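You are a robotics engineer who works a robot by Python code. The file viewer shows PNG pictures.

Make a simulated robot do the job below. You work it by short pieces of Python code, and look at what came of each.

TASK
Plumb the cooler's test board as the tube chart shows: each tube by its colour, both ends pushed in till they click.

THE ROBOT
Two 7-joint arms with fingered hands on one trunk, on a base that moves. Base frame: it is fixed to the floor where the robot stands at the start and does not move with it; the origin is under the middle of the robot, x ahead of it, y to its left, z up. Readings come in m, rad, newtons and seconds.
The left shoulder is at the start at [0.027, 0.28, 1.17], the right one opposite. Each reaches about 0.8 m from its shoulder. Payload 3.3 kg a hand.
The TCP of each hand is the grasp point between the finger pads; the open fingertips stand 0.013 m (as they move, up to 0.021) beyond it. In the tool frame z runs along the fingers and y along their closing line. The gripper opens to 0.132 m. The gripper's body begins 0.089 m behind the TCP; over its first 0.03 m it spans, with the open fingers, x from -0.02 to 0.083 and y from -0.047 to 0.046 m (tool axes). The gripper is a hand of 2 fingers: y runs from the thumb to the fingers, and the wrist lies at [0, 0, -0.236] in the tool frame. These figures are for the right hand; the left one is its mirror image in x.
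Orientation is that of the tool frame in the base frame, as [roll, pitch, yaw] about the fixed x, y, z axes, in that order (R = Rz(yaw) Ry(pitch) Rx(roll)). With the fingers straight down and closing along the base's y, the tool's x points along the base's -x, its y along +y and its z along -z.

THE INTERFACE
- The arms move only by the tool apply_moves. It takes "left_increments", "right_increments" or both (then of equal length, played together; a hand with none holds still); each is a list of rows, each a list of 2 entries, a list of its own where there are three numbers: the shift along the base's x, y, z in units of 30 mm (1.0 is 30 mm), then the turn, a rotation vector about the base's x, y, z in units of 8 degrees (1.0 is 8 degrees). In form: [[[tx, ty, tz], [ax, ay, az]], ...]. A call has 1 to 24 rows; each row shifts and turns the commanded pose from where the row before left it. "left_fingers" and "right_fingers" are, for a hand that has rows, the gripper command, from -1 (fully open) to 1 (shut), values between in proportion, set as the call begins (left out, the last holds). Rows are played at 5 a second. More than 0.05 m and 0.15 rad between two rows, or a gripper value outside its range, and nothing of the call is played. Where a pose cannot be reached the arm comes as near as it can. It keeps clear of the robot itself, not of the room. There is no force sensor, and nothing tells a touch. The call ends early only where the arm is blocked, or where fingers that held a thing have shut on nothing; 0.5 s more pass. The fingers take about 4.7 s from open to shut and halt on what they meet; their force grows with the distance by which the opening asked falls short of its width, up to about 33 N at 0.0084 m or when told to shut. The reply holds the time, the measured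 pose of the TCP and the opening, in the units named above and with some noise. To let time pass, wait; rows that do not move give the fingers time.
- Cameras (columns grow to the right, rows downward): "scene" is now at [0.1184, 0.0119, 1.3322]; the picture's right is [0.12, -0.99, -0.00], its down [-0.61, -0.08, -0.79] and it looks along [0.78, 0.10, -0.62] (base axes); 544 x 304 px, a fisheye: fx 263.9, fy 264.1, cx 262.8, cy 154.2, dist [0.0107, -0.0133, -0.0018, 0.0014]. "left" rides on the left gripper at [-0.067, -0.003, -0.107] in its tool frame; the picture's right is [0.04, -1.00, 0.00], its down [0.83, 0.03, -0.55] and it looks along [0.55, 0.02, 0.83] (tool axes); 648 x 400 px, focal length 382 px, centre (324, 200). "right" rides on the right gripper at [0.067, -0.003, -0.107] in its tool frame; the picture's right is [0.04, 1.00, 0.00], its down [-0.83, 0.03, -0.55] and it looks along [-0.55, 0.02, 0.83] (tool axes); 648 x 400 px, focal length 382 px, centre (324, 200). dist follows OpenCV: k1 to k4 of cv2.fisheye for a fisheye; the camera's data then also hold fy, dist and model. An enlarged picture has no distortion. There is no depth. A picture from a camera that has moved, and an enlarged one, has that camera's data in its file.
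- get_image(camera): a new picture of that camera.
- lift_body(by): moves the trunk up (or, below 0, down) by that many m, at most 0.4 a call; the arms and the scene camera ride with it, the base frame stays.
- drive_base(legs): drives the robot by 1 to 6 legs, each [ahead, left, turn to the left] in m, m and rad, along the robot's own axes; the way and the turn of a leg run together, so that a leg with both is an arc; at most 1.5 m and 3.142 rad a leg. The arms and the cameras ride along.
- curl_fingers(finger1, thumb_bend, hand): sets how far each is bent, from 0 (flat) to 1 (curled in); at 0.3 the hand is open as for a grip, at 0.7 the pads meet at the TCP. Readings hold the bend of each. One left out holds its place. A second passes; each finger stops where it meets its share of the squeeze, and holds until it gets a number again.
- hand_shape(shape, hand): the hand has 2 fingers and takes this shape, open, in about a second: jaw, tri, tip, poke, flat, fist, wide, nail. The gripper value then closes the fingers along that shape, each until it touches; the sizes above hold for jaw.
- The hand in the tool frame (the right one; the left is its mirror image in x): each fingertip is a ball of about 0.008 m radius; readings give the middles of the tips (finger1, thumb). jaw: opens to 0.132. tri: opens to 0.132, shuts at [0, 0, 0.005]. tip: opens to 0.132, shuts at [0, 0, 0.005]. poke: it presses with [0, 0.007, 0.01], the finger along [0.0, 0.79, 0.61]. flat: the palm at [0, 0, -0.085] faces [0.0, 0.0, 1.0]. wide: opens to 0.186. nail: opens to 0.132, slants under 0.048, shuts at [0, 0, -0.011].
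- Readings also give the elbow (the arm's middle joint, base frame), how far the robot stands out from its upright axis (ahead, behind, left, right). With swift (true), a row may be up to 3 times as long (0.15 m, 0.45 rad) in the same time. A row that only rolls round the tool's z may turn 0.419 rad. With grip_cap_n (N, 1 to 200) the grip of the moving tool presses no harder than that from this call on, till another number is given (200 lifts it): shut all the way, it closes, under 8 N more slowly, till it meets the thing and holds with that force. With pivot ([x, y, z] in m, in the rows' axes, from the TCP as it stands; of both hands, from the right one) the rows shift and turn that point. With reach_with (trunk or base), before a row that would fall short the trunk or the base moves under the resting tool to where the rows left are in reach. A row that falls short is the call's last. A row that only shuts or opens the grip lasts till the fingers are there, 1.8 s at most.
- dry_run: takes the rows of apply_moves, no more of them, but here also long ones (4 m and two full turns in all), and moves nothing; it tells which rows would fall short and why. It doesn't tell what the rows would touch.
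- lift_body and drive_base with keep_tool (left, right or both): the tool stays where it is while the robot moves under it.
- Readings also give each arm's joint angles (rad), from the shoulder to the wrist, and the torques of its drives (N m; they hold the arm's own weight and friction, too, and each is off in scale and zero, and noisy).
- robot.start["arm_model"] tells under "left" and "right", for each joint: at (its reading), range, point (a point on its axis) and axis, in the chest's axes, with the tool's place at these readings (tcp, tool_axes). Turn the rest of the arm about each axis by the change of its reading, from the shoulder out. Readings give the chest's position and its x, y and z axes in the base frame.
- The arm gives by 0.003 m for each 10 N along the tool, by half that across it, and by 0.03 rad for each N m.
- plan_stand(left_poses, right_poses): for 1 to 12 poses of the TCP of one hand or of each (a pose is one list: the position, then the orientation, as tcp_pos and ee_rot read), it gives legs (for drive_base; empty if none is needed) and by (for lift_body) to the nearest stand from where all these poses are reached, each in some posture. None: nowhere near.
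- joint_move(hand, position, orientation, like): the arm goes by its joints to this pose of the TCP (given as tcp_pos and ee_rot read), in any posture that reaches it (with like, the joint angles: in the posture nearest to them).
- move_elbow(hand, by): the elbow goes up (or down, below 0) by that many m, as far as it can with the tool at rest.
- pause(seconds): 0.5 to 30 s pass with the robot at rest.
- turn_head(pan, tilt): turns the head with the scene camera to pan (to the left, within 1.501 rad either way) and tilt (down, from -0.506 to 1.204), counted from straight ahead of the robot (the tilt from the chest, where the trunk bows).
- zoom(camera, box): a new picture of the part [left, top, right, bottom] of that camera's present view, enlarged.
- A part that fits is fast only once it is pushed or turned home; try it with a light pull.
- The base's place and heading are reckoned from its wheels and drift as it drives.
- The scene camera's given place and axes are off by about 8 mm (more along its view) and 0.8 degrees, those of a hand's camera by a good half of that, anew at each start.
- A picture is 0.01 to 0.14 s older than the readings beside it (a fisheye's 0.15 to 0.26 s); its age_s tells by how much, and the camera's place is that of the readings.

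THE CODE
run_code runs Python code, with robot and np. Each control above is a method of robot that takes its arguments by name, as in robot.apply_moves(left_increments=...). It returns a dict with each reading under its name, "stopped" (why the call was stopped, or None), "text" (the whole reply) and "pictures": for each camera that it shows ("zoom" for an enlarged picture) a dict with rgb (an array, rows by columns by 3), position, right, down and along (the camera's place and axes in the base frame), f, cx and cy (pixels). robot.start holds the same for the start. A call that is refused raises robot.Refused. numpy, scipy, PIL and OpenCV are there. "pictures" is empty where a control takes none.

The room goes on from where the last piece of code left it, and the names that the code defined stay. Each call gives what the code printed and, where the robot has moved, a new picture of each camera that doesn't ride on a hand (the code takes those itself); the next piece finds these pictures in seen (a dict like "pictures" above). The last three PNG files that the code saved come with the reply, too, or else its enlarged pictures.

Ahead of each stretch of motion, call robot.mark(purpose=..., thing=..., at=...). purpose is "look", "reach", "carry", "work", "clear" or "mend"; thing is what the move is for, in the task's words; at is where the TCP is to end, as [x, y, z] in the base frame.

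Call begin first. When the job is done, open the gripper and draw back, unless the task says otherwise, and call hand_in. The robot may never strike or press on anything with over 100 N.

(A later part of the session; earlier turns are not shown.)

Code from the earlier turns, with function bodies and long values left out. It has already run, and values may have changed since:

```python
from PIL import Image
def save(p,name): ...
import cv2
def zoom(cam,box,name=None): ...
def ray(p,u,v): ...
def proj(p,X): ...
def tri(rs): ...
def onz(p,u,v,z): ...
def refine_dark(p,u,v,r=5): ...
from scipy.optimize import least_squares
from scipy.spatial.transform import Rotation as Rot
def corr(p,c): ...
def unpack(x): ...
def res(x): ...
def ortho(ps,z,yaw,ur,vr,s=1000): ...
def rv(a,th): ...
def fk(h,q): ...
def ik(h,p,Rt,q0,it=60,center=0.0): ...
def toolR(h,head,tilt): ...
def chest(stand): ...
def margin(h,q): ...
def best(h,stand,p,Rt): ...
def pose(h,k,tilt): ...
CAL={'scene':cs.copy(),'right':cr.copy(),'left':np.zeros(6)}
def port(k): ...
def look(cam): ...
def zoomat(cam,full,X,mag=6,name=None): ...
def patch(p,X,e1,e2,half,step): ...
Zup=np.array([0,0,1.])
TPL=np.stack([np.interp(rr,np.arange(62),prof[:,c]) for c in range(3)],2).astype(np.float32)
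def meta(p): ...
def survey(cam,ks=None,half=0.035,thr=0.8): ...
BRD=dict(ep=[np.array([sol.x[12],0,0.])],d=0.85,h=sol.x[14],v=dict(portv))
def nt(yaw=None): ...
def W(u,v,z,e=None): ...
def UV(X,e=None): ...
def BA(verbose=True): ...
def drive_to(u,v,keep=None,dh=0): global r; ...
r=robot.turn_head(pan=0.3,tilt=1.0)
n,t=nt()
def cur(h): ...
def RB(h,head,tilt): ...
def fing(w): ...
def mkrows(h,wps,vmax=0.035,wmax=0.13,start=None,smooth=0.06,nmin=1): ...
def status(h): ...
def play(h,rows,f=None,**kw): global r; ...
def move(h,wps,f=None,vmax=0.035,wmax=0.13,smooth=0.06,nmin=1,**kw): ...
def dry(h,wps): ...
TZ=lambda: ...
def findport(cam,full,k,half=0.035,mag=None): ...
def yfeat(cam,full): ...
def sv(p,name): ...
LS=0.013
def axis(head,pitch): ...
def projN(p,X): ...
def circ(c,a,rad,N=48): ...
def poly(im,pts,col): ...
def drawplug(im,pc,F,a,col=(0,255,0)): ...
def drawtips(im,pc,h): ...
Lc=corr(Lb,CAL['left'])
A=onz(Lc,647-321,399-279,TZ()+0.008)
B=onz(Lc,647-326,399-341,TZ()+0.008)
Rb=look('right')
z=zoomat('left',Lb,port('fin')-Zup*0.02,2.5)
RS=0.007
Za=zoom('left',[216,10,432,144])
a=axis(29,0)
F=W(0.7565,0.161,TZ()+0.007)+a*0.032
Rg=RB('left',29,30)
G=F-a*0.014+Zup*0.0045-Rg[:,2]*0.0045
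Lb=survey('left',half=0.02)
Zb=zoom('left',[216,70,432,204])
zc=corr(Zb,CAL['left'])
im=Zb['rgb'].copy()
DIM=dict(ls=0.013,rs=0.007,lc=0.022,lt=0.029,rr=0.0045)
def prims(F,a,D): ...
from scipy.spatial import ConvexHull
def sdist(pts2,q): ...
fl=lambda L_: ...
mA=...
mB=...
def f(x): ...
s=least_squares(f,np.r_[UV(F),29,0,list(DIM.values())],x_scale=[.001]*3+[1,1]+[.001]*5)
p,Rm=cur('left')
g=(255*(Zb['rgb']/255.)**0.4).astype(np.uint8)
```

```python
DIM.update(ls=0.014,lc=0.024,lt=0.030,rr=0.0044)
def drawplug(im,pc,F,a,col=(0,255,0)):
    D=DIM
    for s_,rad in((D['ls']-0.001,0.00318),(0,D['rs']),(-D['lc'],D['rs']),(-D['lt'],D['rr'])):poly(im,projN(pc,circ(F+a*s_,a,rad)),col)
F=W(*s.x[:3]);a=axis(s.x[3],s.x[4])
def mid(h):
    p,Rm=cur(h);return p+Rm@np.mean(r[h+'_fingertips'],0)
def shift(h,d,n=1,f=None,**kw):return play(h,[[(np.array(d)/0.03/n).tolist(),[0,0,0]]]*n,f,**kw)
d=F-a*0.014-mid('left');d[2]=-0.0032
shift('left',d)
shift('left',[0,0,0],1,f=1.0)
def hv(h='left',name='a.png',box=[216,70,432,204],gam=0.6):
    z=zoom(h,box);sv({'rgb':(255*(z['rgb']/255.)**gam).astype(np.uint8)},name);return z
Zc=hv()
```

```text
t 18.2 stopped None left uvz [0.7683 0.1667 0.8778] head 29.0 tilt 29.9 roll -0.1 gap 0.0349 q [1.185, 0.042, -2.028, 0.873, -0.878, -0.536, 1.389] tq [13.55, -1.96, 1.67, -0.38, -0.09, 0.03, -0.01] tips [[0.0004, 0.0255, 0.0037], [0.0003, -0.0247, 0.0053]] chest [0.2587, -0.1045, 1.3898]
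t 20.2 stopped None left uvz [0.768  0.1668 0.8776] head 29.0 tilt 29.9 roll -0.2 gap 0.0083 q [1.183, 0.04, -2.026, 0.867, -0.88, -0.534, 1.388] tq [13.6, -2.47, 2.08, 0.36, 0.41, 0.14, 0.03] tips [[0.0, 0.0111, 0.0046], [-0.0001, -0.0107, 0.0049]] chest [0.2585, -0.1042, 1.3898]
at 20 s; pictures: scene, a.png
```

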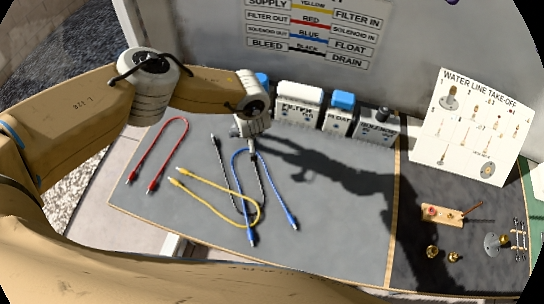

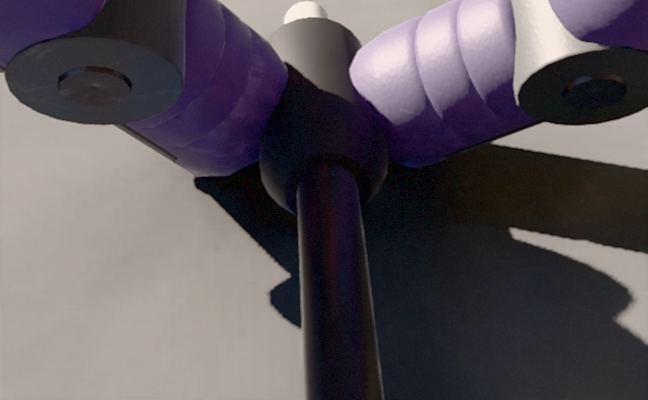

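```python
p,Rm=cur('left');HF=Rm.T@(F-p);HA=Rm.T@a;print(HF,HA)
robot.mark(purpose='carry',thing='black tube',at=(port('bleed')-n*0.016).tolist())
Ri=RB('left',0,33);n,t=nt()
T=port('bleed')-n*(0.014+0.02)-Ri@HF
move('left',[(p+Zup*0.018,Rm),(T,Ri)],vmax=0.010,wmax=0.09)
Zc=hv(box=[216,80,432,214]);Lb=survey('left',half=0.02);sv(Lb,'b.png')
Rb=look('right');z=zoomat('right',Rb,T-t*0.03,4);sv(z,'c.png')
```

```text
[ 0.0122 -0.0005  0.0139] [0.833  0.0059 0.5532]
t 22.7 stopped None left uvz [0.7987 0.157  0.9073] head 0.2 tilt 32.9 roll 0.4 gap 0.008 q [1.335, 0.239, -2.203, 1.18, -0.517, -0.456, 0.939] tq [15.84, -1.54, 2.82, -1.55, 0.43, -0.42, -0.05] tips [[0.0, 0.0111, 0.0046], [0.0001, -0.0123, 0.0045]] chest [0.2588, -0.104, 1.3894]
left [('supply', 0.54), ('bleed', 0.74), ('fin', 0.45), ('fout', 0.45)]
at 26 s; pictures: scene, a.png, b.png, c.png
```

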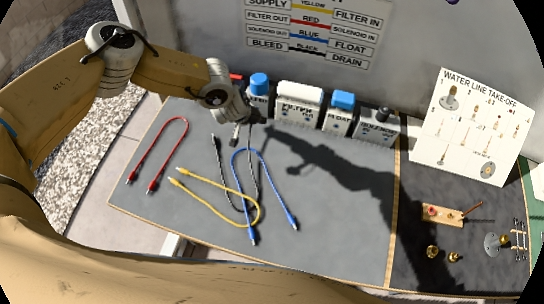

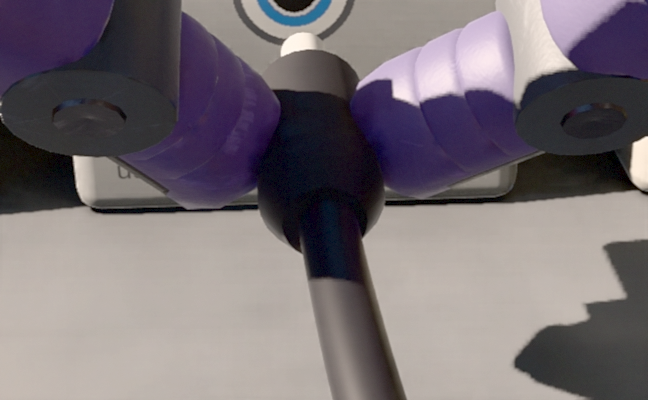

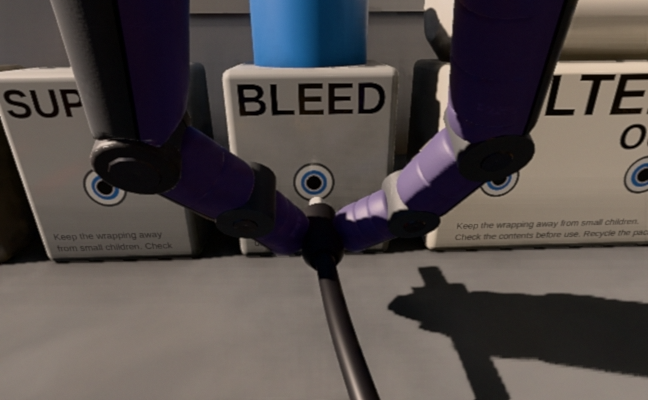

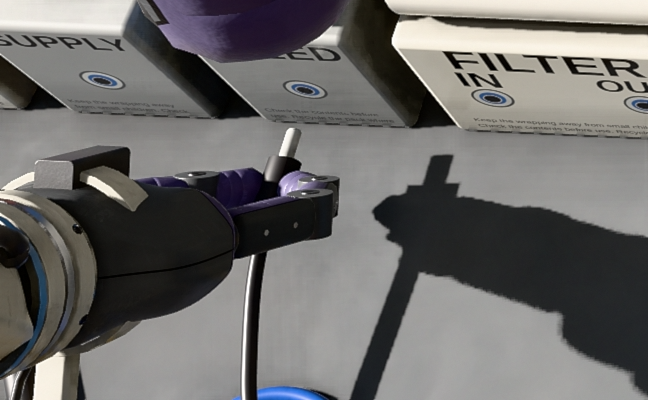

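```python
def portin(z,cam,k,half=0.014,rad=40):
    n,t=nt();X=port(k);zc=corr(z,CAL[cam]);pt=patch(zc,X,-t,-Zup,half,0.0002).astype(np.float32)
    pt+=np.random.RandomState(0).randn(*pt.shape).astype(np.float32)
    if cam!='scene':pt=cv2.GaussianBlur(pt,(0,0),1.5)
    yy,xx=np.mgrid[-rad:rad+1,-rad:rad+1];M=(np.hypot(xx,yy)<=rad-2).astype(np.float32)[:,:,None].repeat(3,2)
    m=np.nan_to_num(cv2.matchTemplate(pt,TPL[52-rad:53+rad,52-rad:53+rad].copy(),cv2.TM_CCOEFF_NORMED,mask=M),posinf=0,neginf=0);_,s,_,(i,j)=cv2.minMaxLoc(m);c=(m.shape[0]-1)/2
    return X-t*(i-c)*2e-4-Zup*(j-c)*2e-4,s
def inhand(h):
    p,Rm=cur(h);return p+Rm@HF,Rm@HA
def over(z,cam,F,a,name,gam=0.6,tips=None):
    im=(255*(z['rgb']/255.)**gam).astype(np.uint8);zc=corr(z,CAL[cam]);drawplug(im,zc,F,a)
    if tips:drawtips(im,zc,tips)
    (save if cam=='scene' else sv)({'rgb':im},name)
def fitplug(views,F0,a0,sp=0.002,sa=4.,sig=2.5):
    n,t=nt();x0=np.r_[UV(F0),np.degrees(np.arctan2(a0@t,a0@n)),np.degrees(np.arcsin(a0[2]))]
    def f(x):
        pr=prims(W(*x[:3]),axis(x[3],x[4]),DIM);o=[]
        for z,cam,m in views:
            zc=corr(z,CAL[cam])
            for k,q in m.items():o+=list(sdist(projN(zc,pr[k]),q if cam=='scene' else fl(q))/sig)
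        return np.r_[o,(x-x0)/np.r_[np.ones(3)*sp,np.ones(2)*sa]]
    s=least_squares(f,x0,x_scale=[.001]*3+[1,1]);print('fit',s.x,'prior',x0,'sd',np.sqrt(np.diag(np.linalg.inv(s.jac.T@s.jac))),'res',s.fun.round(1))
    return W(*s.x[:3]),axis(s.x[3],s.x[4])
HB=[221,110,437,244]
Zc=hv(box=HB);F,a=inhand('left');over(Zc,'left',F,a,'b.png',tips='left')
Zr=zoomat('right',Rb,F+n*0.01,6);over(Zr,'right',F,a,'c.png',1)
for z,c in((Zc,'left'),(Zr,'right')):
    X,sc=portin(z,c,'bleed');print(c,UV(X),sc)
print(UV(F),UV(port('bleed')))
```

```text
left [0.85   0.1599 0.9049] 0.9763327836990356
right [0.85   0.1559 0.9057] 0.9221506118774414
[0.8165 0.1575 0.9023] [0.85   0.1599 0.9043]
at 26 s; pictures: a.png, b.png, c.png
```

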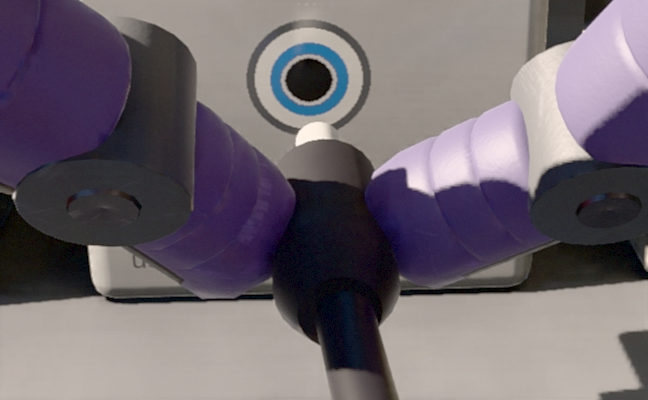

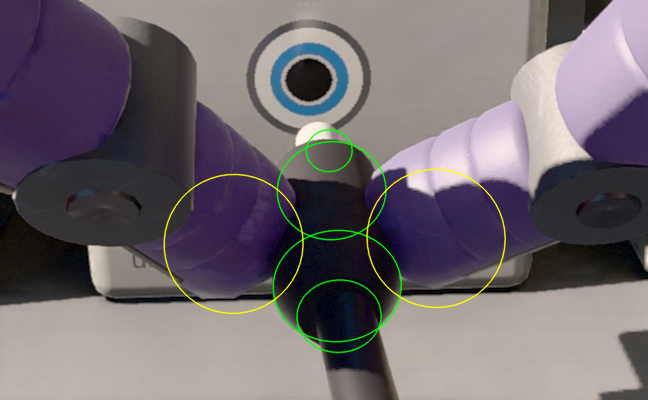

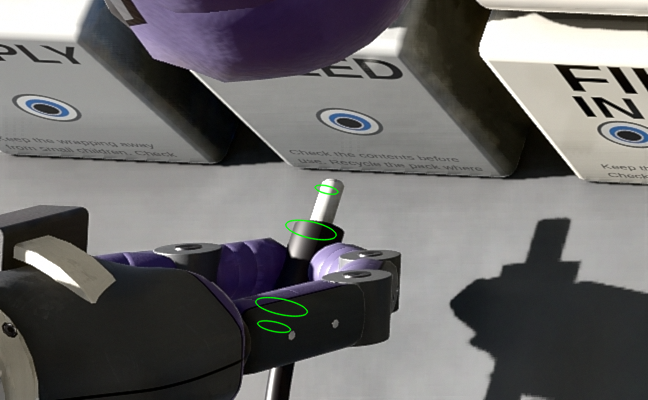

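```python
def anchor(z,cam,k):
    X,sc=portin(z,cam,k);print('anchor',cam,UV(X)-UV(port(k)),round(sc,2));q=dict(z)
    if sc<0.75:return q
    o=corr(z,CAL[cam])['position'];d=(X-o)/np.linalg.norm(X-o);e=port(k)-X;q['position']=z['position']+e-d*(d@e);return q
vl=(anchor(Zc,'left','bleed'),'left',{'stub':[(316,122),(295,142),(338,139),(302,128),(332,128)],'sleeve':[(324,139.5),(285,155),(362,152),(277,167),(372,168),(273,288),(400,288),(288,325),(389,319)],'junc':[(343,290),(316,318),(378,318)]})
vr=(anchor(Zr,'right','bleed'),'right',{'stub':[(333,178),(321,186),(344,188),(311,216),(334,219)],'sleeve':[(300,218),(290,230),(344,233),(286,246)]})
F,a=fitplug([vl,vr],F,a);over(vl[0],'left',F,a,'a.png');over(vr[0],'right',F,a,'b.png',1)
p,Rm=cur('left');print(Rm.T@(F-p),Rm.T@a)
```

```text
anchor left [0.     0.     0.0006] 0.98
anchor right [ 0.     -0.004   0.0014] 0.92
fit [0.8171 0.1585 0.9019 2.6392 1.1529] prior [ 0.8165  0.1575  0.9023 -0.4295 -0.6391] sd [0.0005 0.0001 0.0003 0.3241 0.5103] res [ 0.8 -0.4 -0.2  0.3  0.3 -0.5 -0.4 -0.1 -0.9 -0.6  1.  -0.8  1.2  0.1
  0.9 -0.7  1.6  0.7 -0.3  0.2 -0.1 -0.1  0.1  0.7 -0.2  0.3  0.3  0.5
 -0.2  0.8  0.4]
[ 0.0125 -0.0015  0.0145] [ 0.8492 -0.0474  0.526 ]
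at 26 s; pictures: a.png, b.png
```

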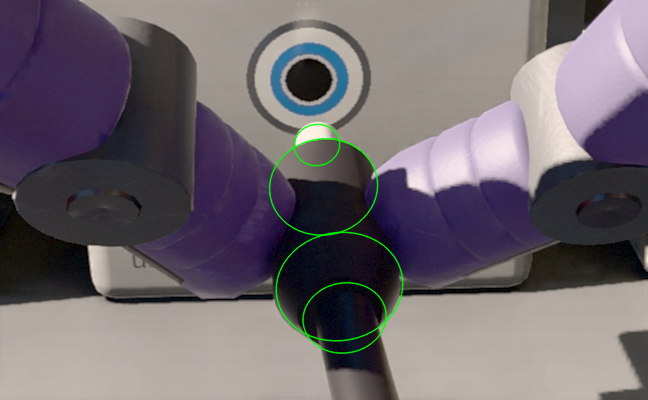

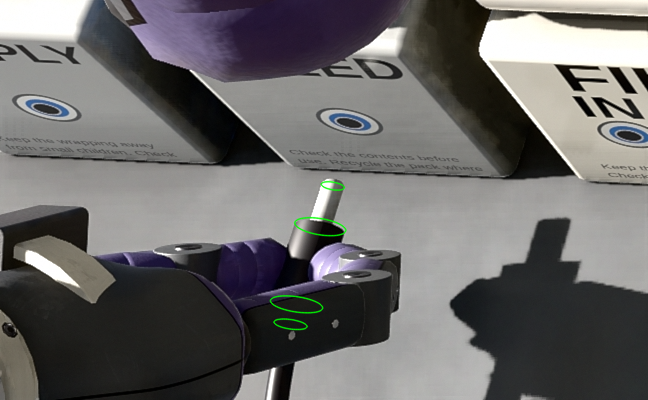

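```python
def sethand(h,F,a):
    global HF,HA
    p,Rm=cur(h);HF=Rm.T@(F-p);HA=Rm.T@a
def align(h,k,F,a,gap=0.003,N=3):
    n,t=nt();p,Rm=cur(h);w=np.cross(a,n);dR=Rot.from_rotvec(w).as_matrix()
    T=port(k)-n*(DIM['ls']+gap)-dR@(F-p)
    return play(h,[[((T-p)/0.03/N).tolist(),(w/np.radians(8)/N).tolist()]]*N)
def camframe(z,cam):
    zc=corr(z,CAL[cam]);return zc['position'],np.array([zc['right'],zc['down'],zc['along']]).T
def setcam(z,cam,F,a):
    global CF,CA
    o,B=camframe(z,cam);CF=B.T@(F-o);CA=B.T@a
def check(h,k,other='right',anch=True):
    global Zc,Zr,F,a
    Zc=hv(h,box=HB)
    if anch:Zc=anchor(Zc,h,k)
    o,B=camframe(Zc,h);F=o+B@CF;a=B@CA;n,t=nt()
    print('tip-port',UV(F+a*DIM['ls'])-UV(port(k)),'head %.1f pitch %.1f'%(np.degrees(np.arctan2(a@t,a@n)),np.degrees(np.arcsin(a[2]))))
    over(Zc,h,F,a,'b.png')
    if other:
        Zr=zoomat(other,look(other),F+n*0.005,6)
        if Zr is not None:(save if other=='scene' else sv)(Zr,'c.png')
sethand('left',F,a);setcam(vl[0],'left',F,a)
align('left','bleed',F,a);check('left','bleed')
```

```text
t 27.3 stopped None left uvz [0.8155 0.1621 0.9085] head -2.5 tilt 31.6 roll 0.4 gap 0.008 q [1.337, 0.223, -2.21, 1.075, -0.499, -0.335, 0.862] tq [16.48, -0.98, 2.38, -1.32, 0.65, -0.52, -0.06] tips [[0.0, 0.0111, 0.0046], [0.0001, -0.0123, 0.0045]] chest [0.259, -0.104, 1.3894]
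anchor left [0.     0.0002 0.0004] 0.41
tip-port [-0.0032  0.0032 -0.0015] head 0.1 pitch -0.0
at 27 s; pictures: scene, a.png, b.png, c.png
```

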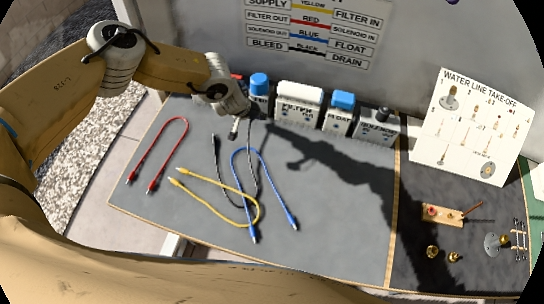

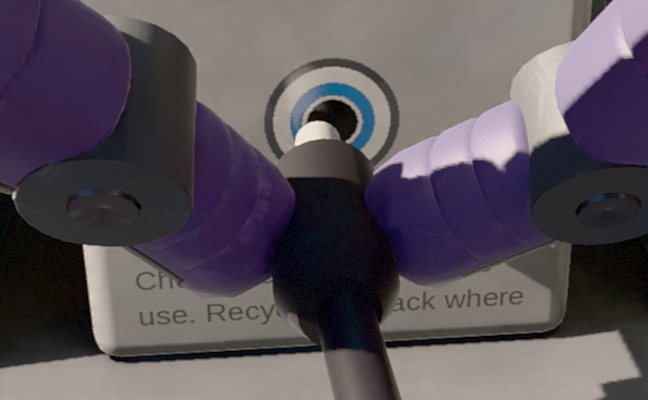

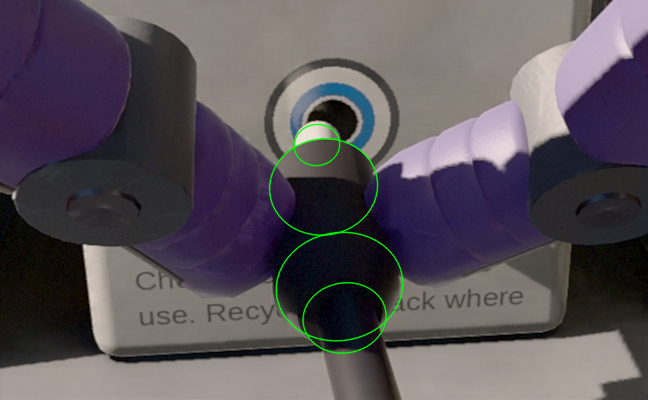

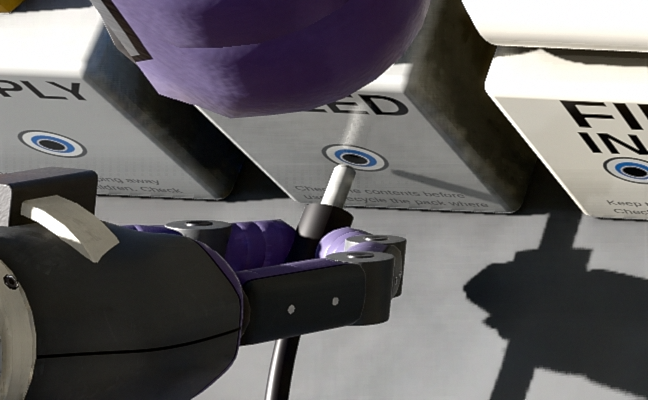

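```python
def portin(z,cam,k,half=0.018,rad=52,top=True):
    n,t=nt();X=port(k);zc=corr(z,CAL[cam]);pt=patch(zc,X,-t,-Zup,half,0.0002).astype(np.float32)
    pt+=np.random.RandomState(0).randn(*pt.shape).astype(np.float32)
    if np.linalg.norm(zc['position']-X)<0.4:pt=cv2.GaussianBlur(pt,(0,0),1.5)
    yy,xx=np.mgrid[-rad:rad+1,-rad:rad+1];M=np.hypot(xx,yy)<=rad
    if top:M&=(yy<=0)&(np.hypot(xx,yy)>20)
    M=M.astype(np.float32)[:,:,None].repeat(3,2)
    m=np.nan_to_num(cv2.matchTemplate(pt,TPL[52-rad:53+rad,52-rad:53+rad].copy(),cv2.TM_CCOEFF_NORMED,mask=M),posinf=0,neginf=0);_,s,_,(i,j)=cv2.minMaxLoc(m);c=(m.shape[0]-1)/2
    return X-t*(i-c)*2e-4-Zup*(j-c)*2e-4,s
check('left','bleed',None)
def err(k):return UV(F+a*DIM['ls'])-UV(port(k))
e=err('bleed');shift('left',-t*e[1]-Zup*e[2]+n*0.001);check('left','bleed')
```

```text
anchor left [-0.      0.0006  0.0004] 0.76
tip-port [-0.0034  0.0026 -0.0019] head 0.1 pitch -0.0
t 27.8 stopped None left uvz [0.8182 0.1594 0.9122] head -2.5 tilt 31.7 roll 0.4 gap 0.008 q [1.34, 0.216, -2.204, 1.066, -0.506, -0.33, 0.864] tq [16.43, -1.26, 2.56, -1.84, 0.53, -0.5, -0.01] tips [[0.0, 0.0111, 0.0046], [0.0001, -0.0123, 0.0045]] chest [0.2589, -0.104, 1.3894]
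anchor left [0.     0.0012 0.0012] 0.72
tip-port [-0.0019  0.0004  0.0018] head -0.1 pitch 0.0
at 30 s; pictures: scene, a.png, b.png, c.png
```

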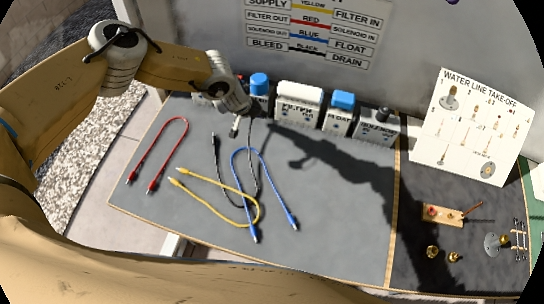

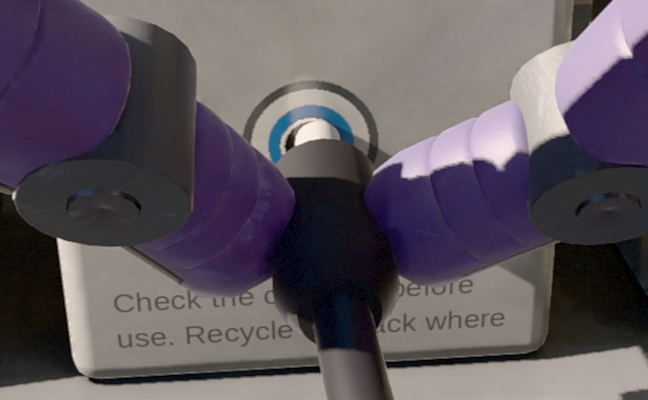

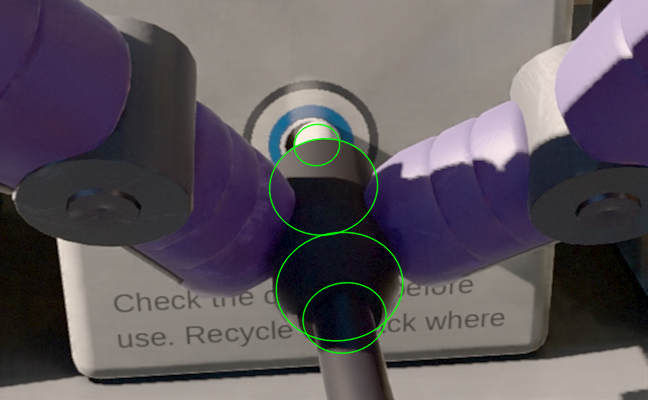

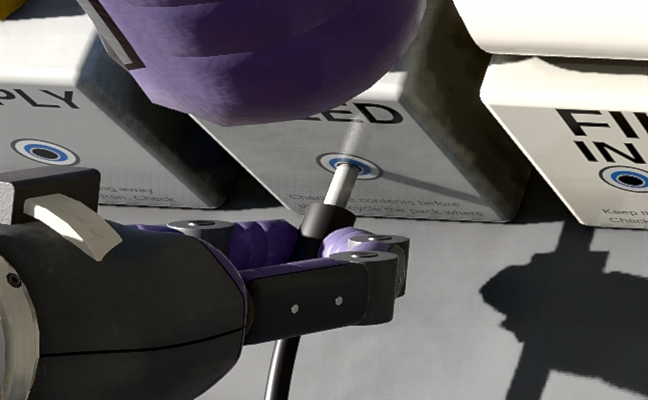

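```python
def anchor(z,cam,k):
    X,sc=portin(z,cam,k);print('anchor',cam,UV(X)-UV(port(k)),round(sc,2));q=dict(z)
    if sc<0.55:return q
    o=corr(z,CAL[cam])['position'];d=(X-o)/np.linalg.norm(X-o);e=port(k)-X;q['position']=z['position']+e-d*(d@e);return q
def tare(h):
    global TQ0;TQ0=np.array(r[h+'_joint torques'])
def force(h):
    x,Rr,pts,axs=fk(h,r[h+'_joint angles']);J=np.cross(axs,x-pts);w=1/np.array([.6,.6,.4,.4,.12,.12,.05])
    f=np.linalg.lstsq(J*w[:,None],(np.array(r[h+'_joint torques'])-TQ0)*w,rcond=None)[0];f=np.array(r['chest axes']).T@f;n,t=nt()
    f=np.array([f@n,f@t,f[2]]);print('force u,v,z',f.round(1));return f
check('left','bleed',None);e=err('bleed');tare('left')
robot.mark(purpose='work',thing='black tube end into BLEED',at=(cur('left')[0]+n*0.016).tolist())
def rowsof(ds):return [[(np.array(d)/0.03).tolist(),[0,0,0]] for d in ds]
play('left',rowsof([-0.7*(t*e[1]+Zup*e[2])+n*0.0005,n*0.0025,n*0.003,n*0.003]));force('left');check('left','bleed')
```

```text
anchor left [0.    0.001 0.001] 0.73
tip-port [-0.0022 -0.0003  0.0009] head -0.0 pitch 0.1
t 32.0 stopped None left uvz [0.8196 0.1582 0.91  ] head -2.7 tilt 31.3 roll 0.3 gap 0.0085 q [1.33, 0.197, -2.201, 1.016, -0.508, -0.297, 0.848] tq [20.82, -1.16, 3.77, -5.24, 2.45, -1.95, -0.05] tips [[-0.0003, 0.0101, 0.004], [0.0001, -0.0123, 0.0045]] chest [0.257, -0.1045, 1.388]
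force u,v,z [12.6 -1.3 -3.3]
anchor left [ 0.     -0.0006  0.0006] 0.76
tip-port [ 0.0015 -0.0003 -0.0014] head -0.1 pitch -0.4
at 33 s; pictures: scene, a.png, b.png, c.png
```

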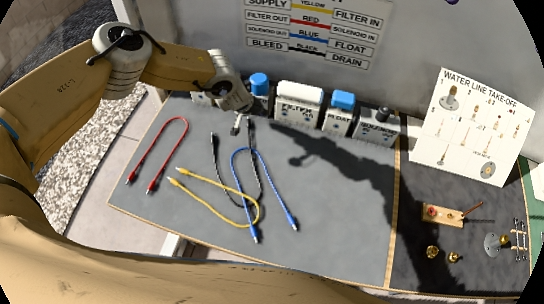

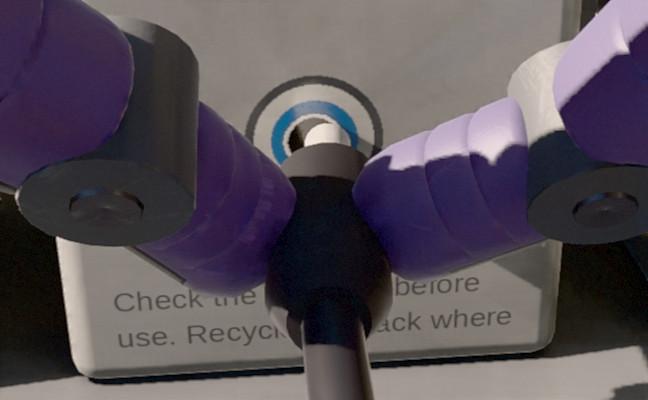

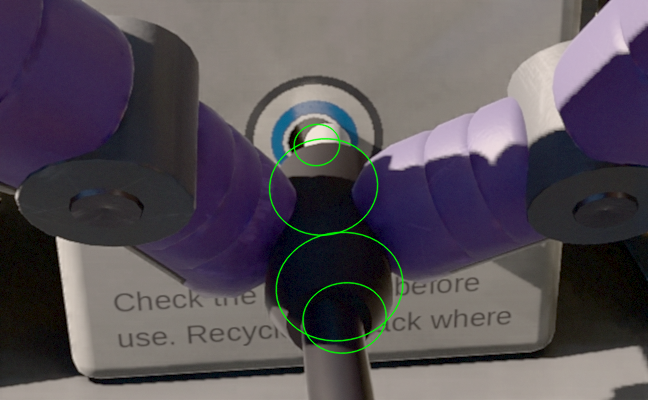

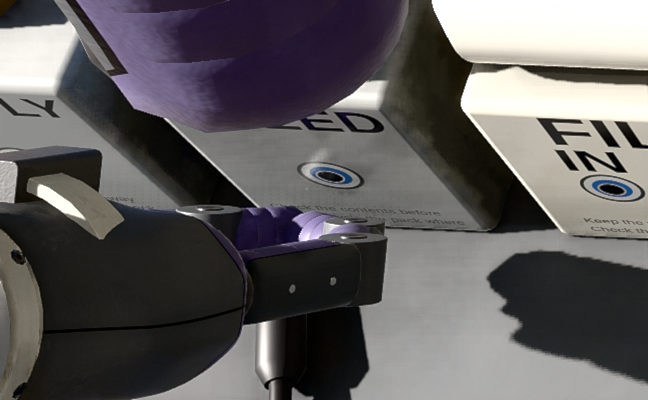

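```python
Lb=look('left');sv(Lb,'a.png');Sb=look('scene');zoomat('scene',Sb,W(0.7,0.17,0.87),2.5,'b.png');Rb=look('right');sv(zoomat('right',Rb,W(0.79,0.16,0.87),4),'c.png')
```

```text
at 33 s; pictures: a.png, b.png, c.png
```

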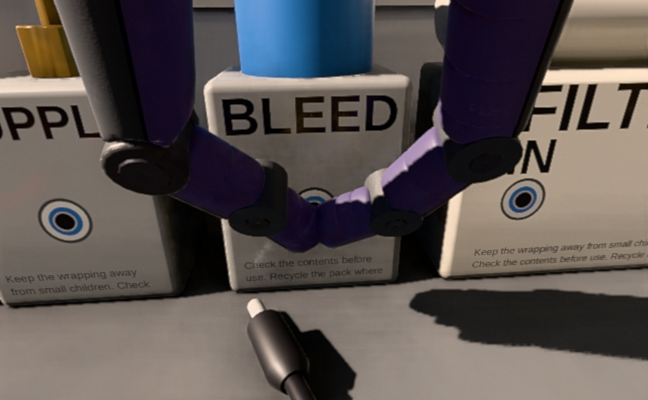

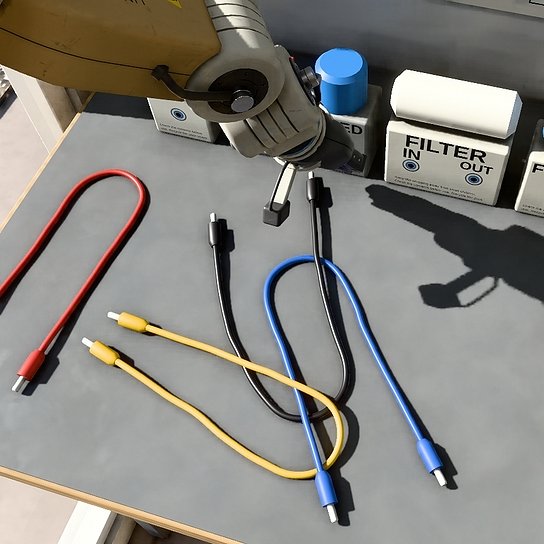

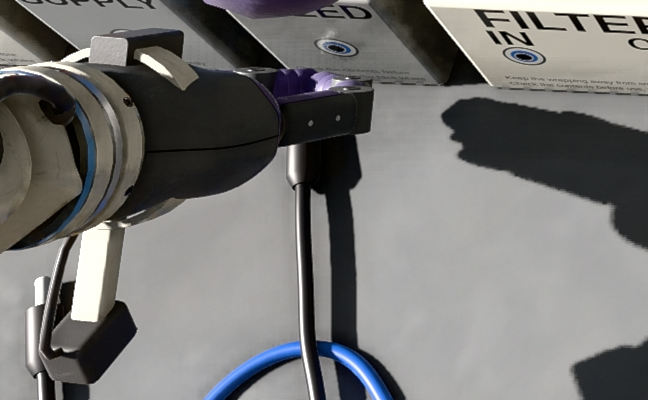

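```python
Za=zoom('left',[260,0,476,134]);sv(Za,'a.png');hv(name='b.png',box=[260,130,400,216],gam=0.5)
z=zoom('right',[20,110,180,210]);sv({'rgb':(255*(z['rgb']/255.)**0.6).astype(np.uint8)},'c.png')
```

```text
at 33 s; pictures: a.png, b.png, c.png
```

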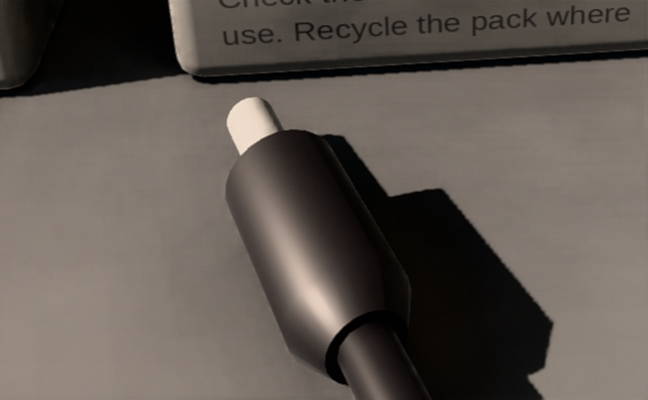

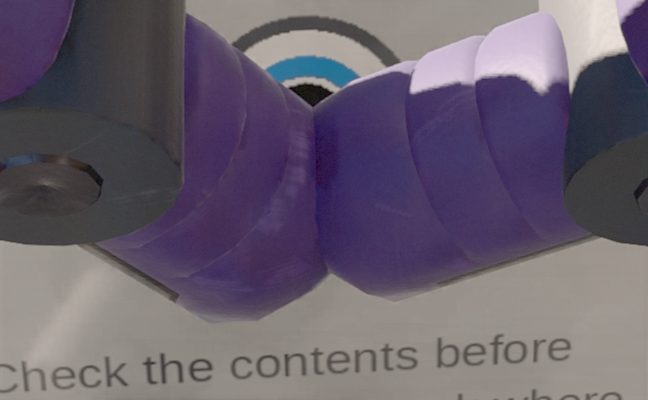

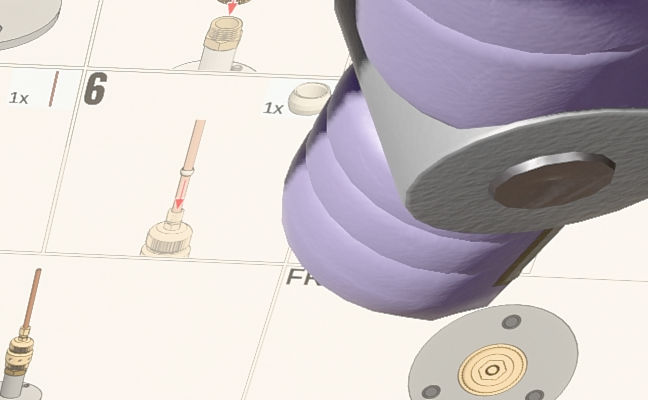

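```python
def fittable(z,cam,m,F0,a0):
    n,t=nt();x0=np.r_[UV(F0)[:2],TZ()+0.0073,np.degrees(np.arctan2(a0@t,a0@n)),-1]
    def f(x):
        pr=prims(W(*x[:3]),axis(x[3],x[4]),DIM);o=[];zc=corr(z,CAL[cam])
        for k,q in m.items():o+=list(sdist(projN(zc,pr[k]),q if cam=='scene' else fl(q))/2.5)
        return np.r_[o,(x-x0)/[.1,.1,.0005,60,3]]
    s=least_squares(f,x0,x_scale=[.001]*3+[1,1]);print('fit',s.x,'res',s.fun.round(1));return W(*s.x[:3]),axis(s.x[3],s.x[4]),s.x[3]
def rough(z,cam,tip,rear):
    zc=corr(z,CAL[cam]);q=[tip,rear] if cam=='scene' else fl([tip,rear]);A,B=[onz(zc,*x,TZ()+0.0073) for x in q];a=(A-B)/np.linalg.norm(A-B)
    return (A+B)/2+a*0.008,a
F,a=rough(Za,'left',(247,112),(367,350))
F,a,hd=fittable(Za,'left',{'stub':[(252,96),(226,122),(240,154),(283,129),(272,108)],'sleeve':[(297,129),(243,155),(225,192),(285,342),(330,148),(407,280),(325,376)],'rear':[(380,310),(326,362),(342,328)]},F,a)
robot.mark(purpose='mend',thing='black tube',at=(F-a*0.014).tolist())
r=robot.apply_moves(left_increments=rowsof([-n*0.008-Zup*0.003]*2),left_fingers=fing(0.032));status('left')
Rg=RB('left',hd,28);G=F-a*0.0125;G[2]=TZ()+0.011;G=G-Rg[:,2]*0.0045
move('left',[(G+Zup*0.016,Rg),(G,Rg)],vmax=0.010,wmax=0.09)
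Zb=hv(box=[216,70,432,204]);over(Zb,'left',F,a,'b.png',tips='left');print(UV(mid('left')),UV(F-a*0.0125))
```

```text
fit [ 0.8225  0.1813  0.8714 20.4248 -4.4016] res [ 1.3  0.6 -0.2 -0.3 -0.1 -0.8 -1.8 -0.4  0.2 -0.1  0.1  0.4  0.7 -0.
  0.5 -0.  -0.  -0.3 -0.  -1.1]
t 33.8 stopped None left uvz [0.8078 0.1588 0.9053] head -2.5 tilt 31.7 roll 0.3 gap 0.0303 q [1.326, 0.23, -2.199, 1.103, -0.497, -0.368, 0.862] tq [15.72, -0.85, 2.73, -1.02, 0.41, -0.37, 0.02] tips [[-0.0001, 0.0243, 0.0062], [0.0001, -0.0241, 0.0054]] chest [0.2593, -0.1057, 1.3886]
t 36.5 stopped None left uvz [0.8101 0.1763 0.8795] head 20.4 tilt 28.0 roll 0.1 gap 0.0307 q [1.183, 0.03, -2.037, 0.656, -0.74, -0.33, 1.072] tq [15.9, -1.54, 1.42, -1.33, 0.25, -0.33, -0.02] tips [[-0.0001, 0.0243, 0.0062], [0.0001, -0.0241, 0.0054]] chest [0.2593, -0.106, 1.3886]
[0.8127 0.1771 0.8744] [0.8109 0.177  0.8724]
at 37 s; pictures: scene, a.png, b.png
```

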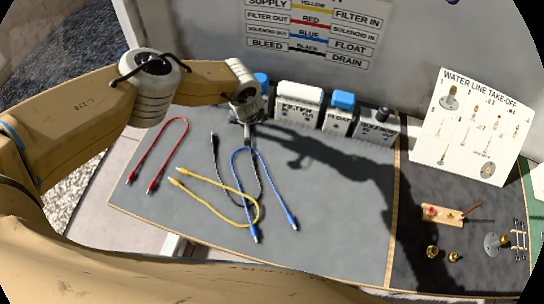

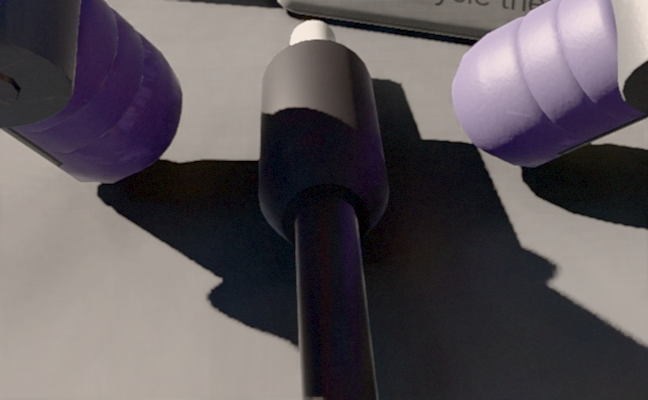

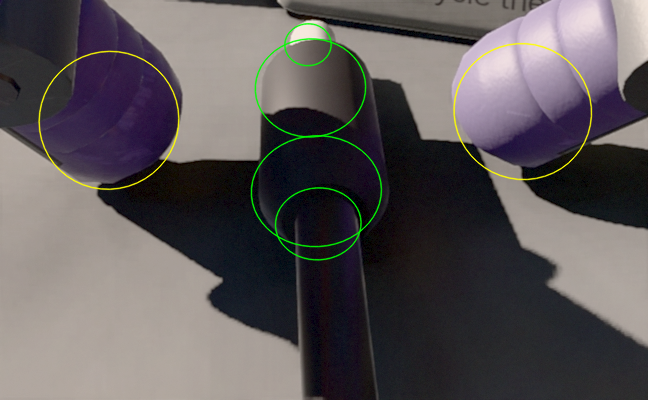

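```python
tare('left');shift('left',-Zup*0.0048-n*0.0005,2);force('left')
shift('left',[0,0,0],1,f=1.0);force('left')
Zc=hv(box=HB);over(Zc,'left',F,a,'b.png',tips='left');print(UV(mid('left')),UV(F-a*0.0125),r['left_bend'])
```

```text
t 37.1 stopped None left uvz [0.8092 0.1749 0.8771] head 20.4 tilt 28.2 roll 0.2 gap 0.0307 q [1.176, 0.026, -2.037, 0.644, -0.731, -0.328, 1.066] tq [12.07, -2.4, 0.95, -0.93, -0.09, 0.33, -0.05] tips [[0.0002, 0.0237, 0.0041], [0.0001, -0.0241, 0.0054]] chest [0.2589, -0.1044, 1.3887]
force u,v,z [ 0.4 -0.4 -7. ]
t 38.9 stopped None left uvz [0.8113 0.1745 0.877 ] head 20.4 tilt 28.3 roll 0.4 gap 0.0105 q [1.173, 0.019, -2.037, 0.63, -0.728, -0.323, 1.061] tq [12.49, -1.06, 0.25, -1.58, -0.67, -0.12, -0.04] tips [[-0.0002, 0.0147, 0.0049], [-0.0001, -0.0068, 0.0033]] chest [0.2592, -0.1048, 1.3886]
force u,v,z [-0.8  1.9 -5.1]
[0.8144 0.1714 0.8733] [0.8109 0.177  0.8724] [0.66, 0.69]
at 40 s; pictures: scene, a.png, b.png
```

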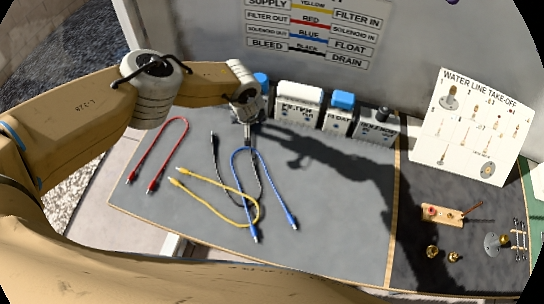

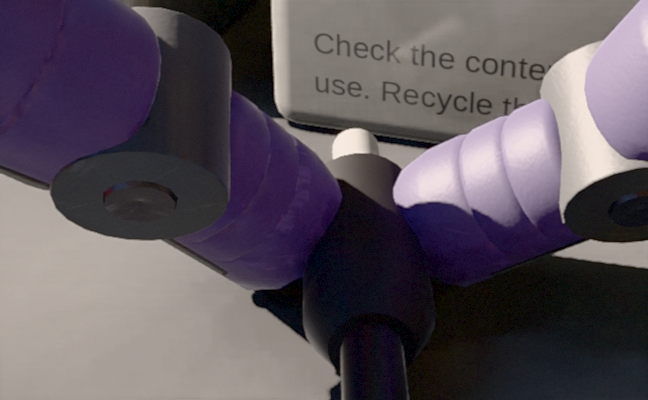

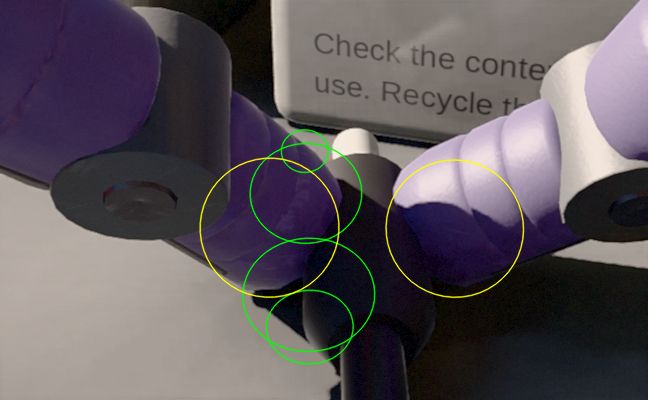

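```python
p,Rm=cur('left')
F,a=fitplug([(Zc,'left',{'stub':[(355,128),(332,150),(378,150),(339,133),(372,134)],'sleeve':[(362,153),(331,163),(398,168),(302,305),(435,308),(317,347),(424,345)],'junc':[(373,321),(340,352),(407,352)]})],F-t*0.006,a)
sethand('left',F,a);print(HF,HA)
def gripinfo():
    c=np.array([0,HF[1],0.0046]);s_=(c-HF)@HA;o=HF+HA*s_-c;print('grip at',round(s_,4),'offset',o)
gripinfo()
robot.mark(purpose='carry',thing='black tube',at=(port('bleed')-n*0.016).tolist())
def prepose(h,k,gap=0.015):
    p,Rm=cur(h);a=Rm@HA;n,t=nt();R1=rv(Zup,-np.arctan2(a@t,a@n))@Rm;R2=Rot.from_rotvec(np.cross(R1@HA,n)).as_matrix()@R1
    return port(k)-n*(DIM['ls']+gap)-R2@HF,R2
T,Ri=prepose('left','bleed',0.012)
move('left',[(p+Zup*0.015-n*0.003,Rm),(T+Zup*0.002,Ri)],vmax=0.008,wmax=0.08)
Zc=hv(box=HB);F,a=inhand('left');over(Zc,'left',F,a,'b.png',tips='left');Zr=zoomat('right',look('right'),F+n*0.005,6);sv(Zr,'c.png')
```

```text
fit [ 0.8235  0.1746  0.8711 19.8904 -1.3108] prior [ 0.8225  0.1753  0.8714 20.4248 -4.4016] sd [0.0011 0.0004 0.0007 0.3433 0.6499] res [ 1.1 -0.3 -0.1  1.1  0.9 -0.9 -1.8 -1.4  0.6 -0.2 -0.1  0.3  1.2  0.7
  1.1  0.5 -0.4 -0.1 -0.1  0.8]
[0.0073 0.0041 0.0106] [0.8693 0.0057 0.4942]
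grip at -0.0093 offset [-0.0008 -0.0001  0.0014]
t: 42.1
left_tcp_pos: [0.845, -0.0459, 0.9091]
left_ee_rot: [-3.141, -0.512, -0.244]
left_finger_gap: 0.0001
left_shape: jaw
left_bend: [0.7, 0.7]
left_fingertips: [[-0.0005, 0.0065, 0.0046], [0.0002, -0.0048, 0.0041]]
left_joint angles: [1.311, 0.22, -2.108, 1.042, -0.607, -0.349, 0.869]
left_joint torques: [16.11, -0.83, 2.88, -0.86, 0.51, -0.32, 0.01]
left_elbow: [0.6191, 0.1348, 1.2982]
right_tcp_pos: [0.5669, -0.3619, 1.4324]
right_ee_rot: [3.136, 0.012, 2.889]
right_finger_gap: 0.1318
right_shape: jaw
right_bend: [0.3, 0.3]
right_fingertips: [[0.0003, 0.0749, 0.0044], [-0.0005, -0.0731, 0.0052]]
right_joint angles: [2.791, -0.11, -2.552, 1.225, -1.356, 1.457, 0.806]
right_joint torques: [6.08, 2.26, 0.2, -4.99, -0.07, 0.07, 0.03]
right_elbow: [0.3317, -0.3638, 1.6513]
left joints allow a turn about the tool's z of: [4.189, -4.712]
trunk travel left (down, up): [-0.67, 0.091]
robot x, y, heading: [0.2507, -0.1048, -0.251]
stands out: [0.573, 0.299, 0.398, 0.337]
chest position: [0.2597, -0.1056, 1.388]
chest axes: [[0.9685, -0.2488, -0.0051], [0.2488, 0.9686, -0.0005], [0.0051, -0.0008, 1.0]]
head pan, tilt: [0.298, 1.002]
stopped in row 8 (left hand): the held thing left the tool; the commanded pose is now the measured one
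t 42.1 stopped stopped in row 8 (left hand): the held thing left the tool; the commanded pose is now the measured one left uvz [0.8104 0.1664 0.9091] head 1.0 tilt 29.3 roll -0.0 gap 0.0001 q [1.311, 0.22, -2.108, 1.042, -0.607, -0.349, 0.869] tq [16.11, -0.83, 2.88, -0.86, 0.51, -0.32, 0.01] tips [[-0.0005, 0.0065, 0.0046], [0.0002, -0.0048, 0.0041]] chest [0.2597, -0.1056, 1.388]
at 42 s; pictures: scene, a.png, b.png, c.png
```

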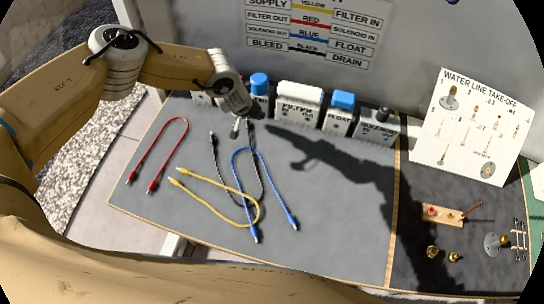

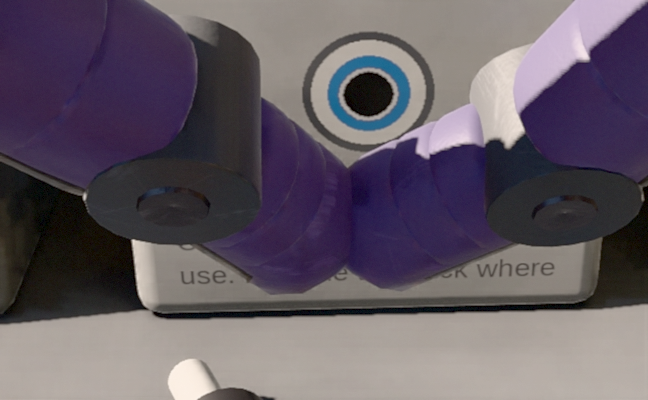

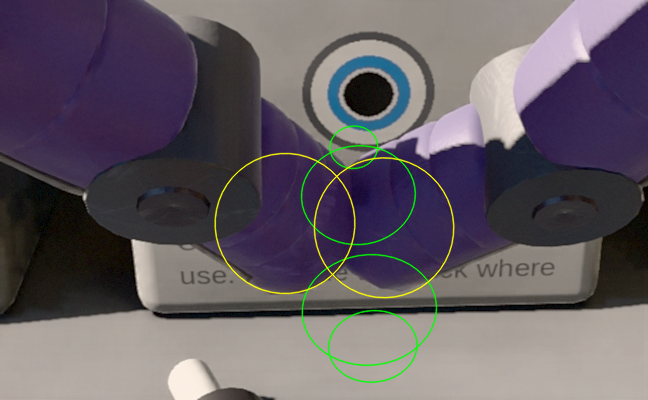

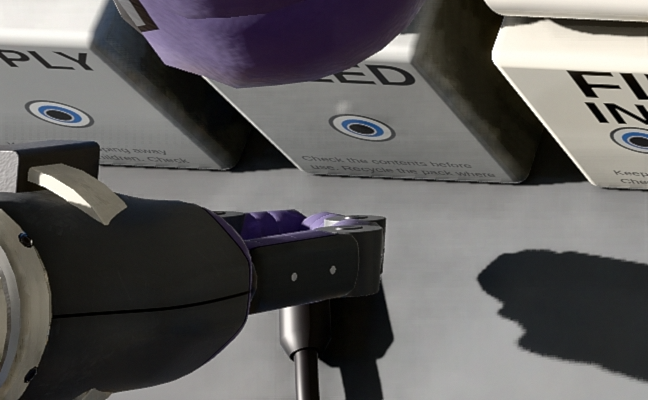

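```python
Lb=look('left');sv(Lb,'b.png');Za=zoom('left',[260,0,476,134]);sv(Za,'a.png')
```

```text
at 42 s; pictures: b.png, a.png
```

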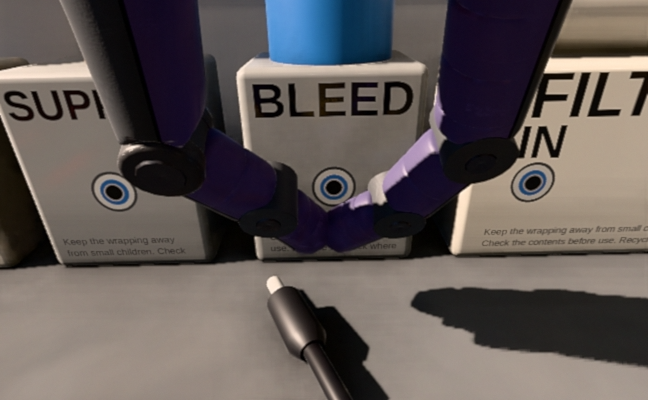

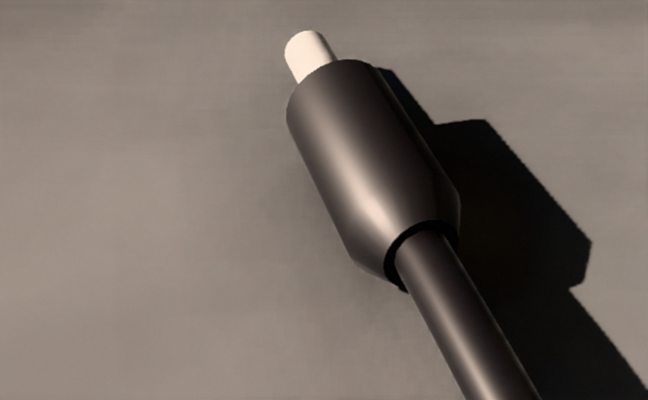

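```python
F,a=rough(Za,'left',(305,45),(422,255))
F,a,hd=fittable(Za,'left',{'stub':[(308,30),(284,53),(297,83),(337,60),(326,40)],'sleeve':[(352,59),(300,85),(286,118),(347,250),(378,70),(456,190),(384,281)],'rear':[(432,220),(384,264),(398,235)]},F,a)
robot.mark(purpose='mend',thing='black tube',at=(F-a*0.014).tolist())
Rg=RB('left',hd,28);G=F-a*0.0145;G[2]=TZ()+0.011;G=G-Rg[:,2]*0.0045
p,Rm=cur('left')
move('left',[(G+Zup*0.02,Rg),(G,Rg)],f=fing(0.03),vmax=0.008,wmax=0.08)
Zb=hv(box=[216,70,432,204]);over(Zb,'left',F,a,'b.png',tips='left')
def mid(h):
    p,Rm=cur(h);return p+Rm[:,2]*0.0046
print(UV(mid('left')),UV(F-a*0.0145))
```

```text
fit [ 0.8165  0.1811  0.8713 22.7252 -5.3528] res [ 1.2  0.6 -0.  -0.5 -0.1 -0.9 -1.9 -0.7 -0.5 -0.2 -0.1  0.4  0.4  0.2
  0.7 -0.  -0.  -0.5 -0.  -1.5]
t 44.4 stopped None left uvz [0.8013 0.1722 0.8781] head 22.4 tilt 27.9 roll 0.1 gap 0.0303 q [1.169, 0.044, -1.974, 0.693, -0.773, -0.398, 1.084] tq [15.29, -1.39, 1.39, -0.72, 0.37, -0.41, -0.02] tips [[0.0003, 0.0229, 0.0056], [-0.0005, -0.0229, 0.0049]] chest [0.2596, -0.106, 1.388]
[0.8033 0.173  0.874 ] [0.8032 0.1755 0.8727]
at 44 s; pictures: scene, a.png, b.png
```

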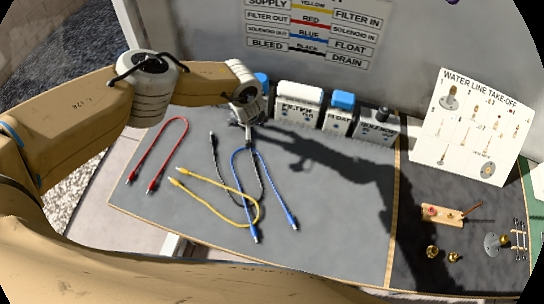

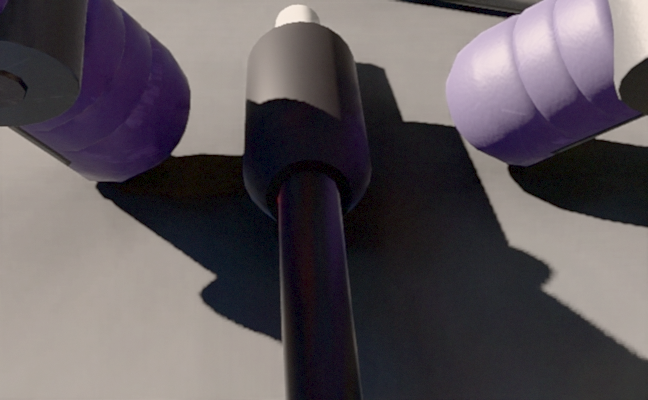

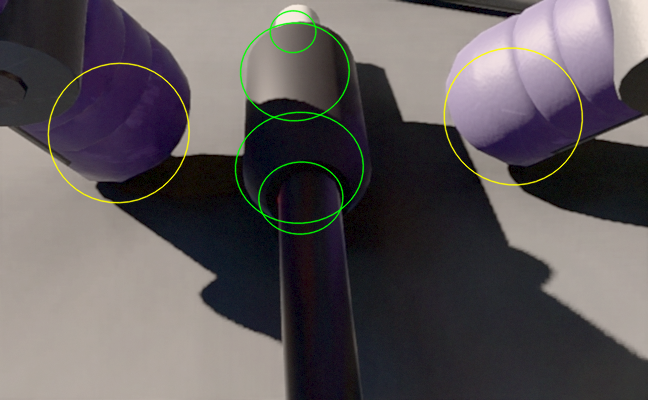

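```python
tare('left');shift('left',np.cross(Zup,a)*0.0017-Zup*0.0013,1);force('left')
shift('left',[0,0,0],1,f=1.0,grip_cap_n=12);force('left')
Zc=hv(box=HB);over(Zc,'left',F,a,'b.png',tips='left');print(UV(mid('left')),UV(F-a*0.0145),r['left_bend'])
```

```text
t 44.8 stopped None left uvz [0.7996 0.1747 0.8775] head 22.4 tilt 28.1 roll 0.2 gap 0.0301 q [1.169, 0.051, -1.974, 0.707, -0.771, -0.407, 1.087] tq [14.37, -1.54, 1.5, -0.4, 0.01, -0.09, 0.02] tips [[0.0003, 0.0229, 0.0056], [0.0002, -0.0225, 0.0042]] chest [0.2595, -0.1059, 1.388]
force u,v,z [-2.  -0.2  0.1]
t 46.4 stopped None left uvz [0.7989 0.1739 0.8766] head 22.8 tilt 27.8 roll 0.0 gap 0.0112 q [1.169, 0.049, -1.97, 0.703, -0.778, -0.407, 1.093] tq [15.72, -1.36, 1.57, -0.64, 0.26, -0.36, 0.0] tips [[0.0002, 0.012, 0.005], [-0.0002, -0.0132, 0.0038]] chest [0.2596, -0.106, 1.388]
force u,v,z [-1.2 -0.1  1.7]
[0.8008 0.1747 0.8725] [0.8032 0.1755 0.8727] [0.68, 0.67]
at 46 s; pictures: scene, a.png, b.png
```

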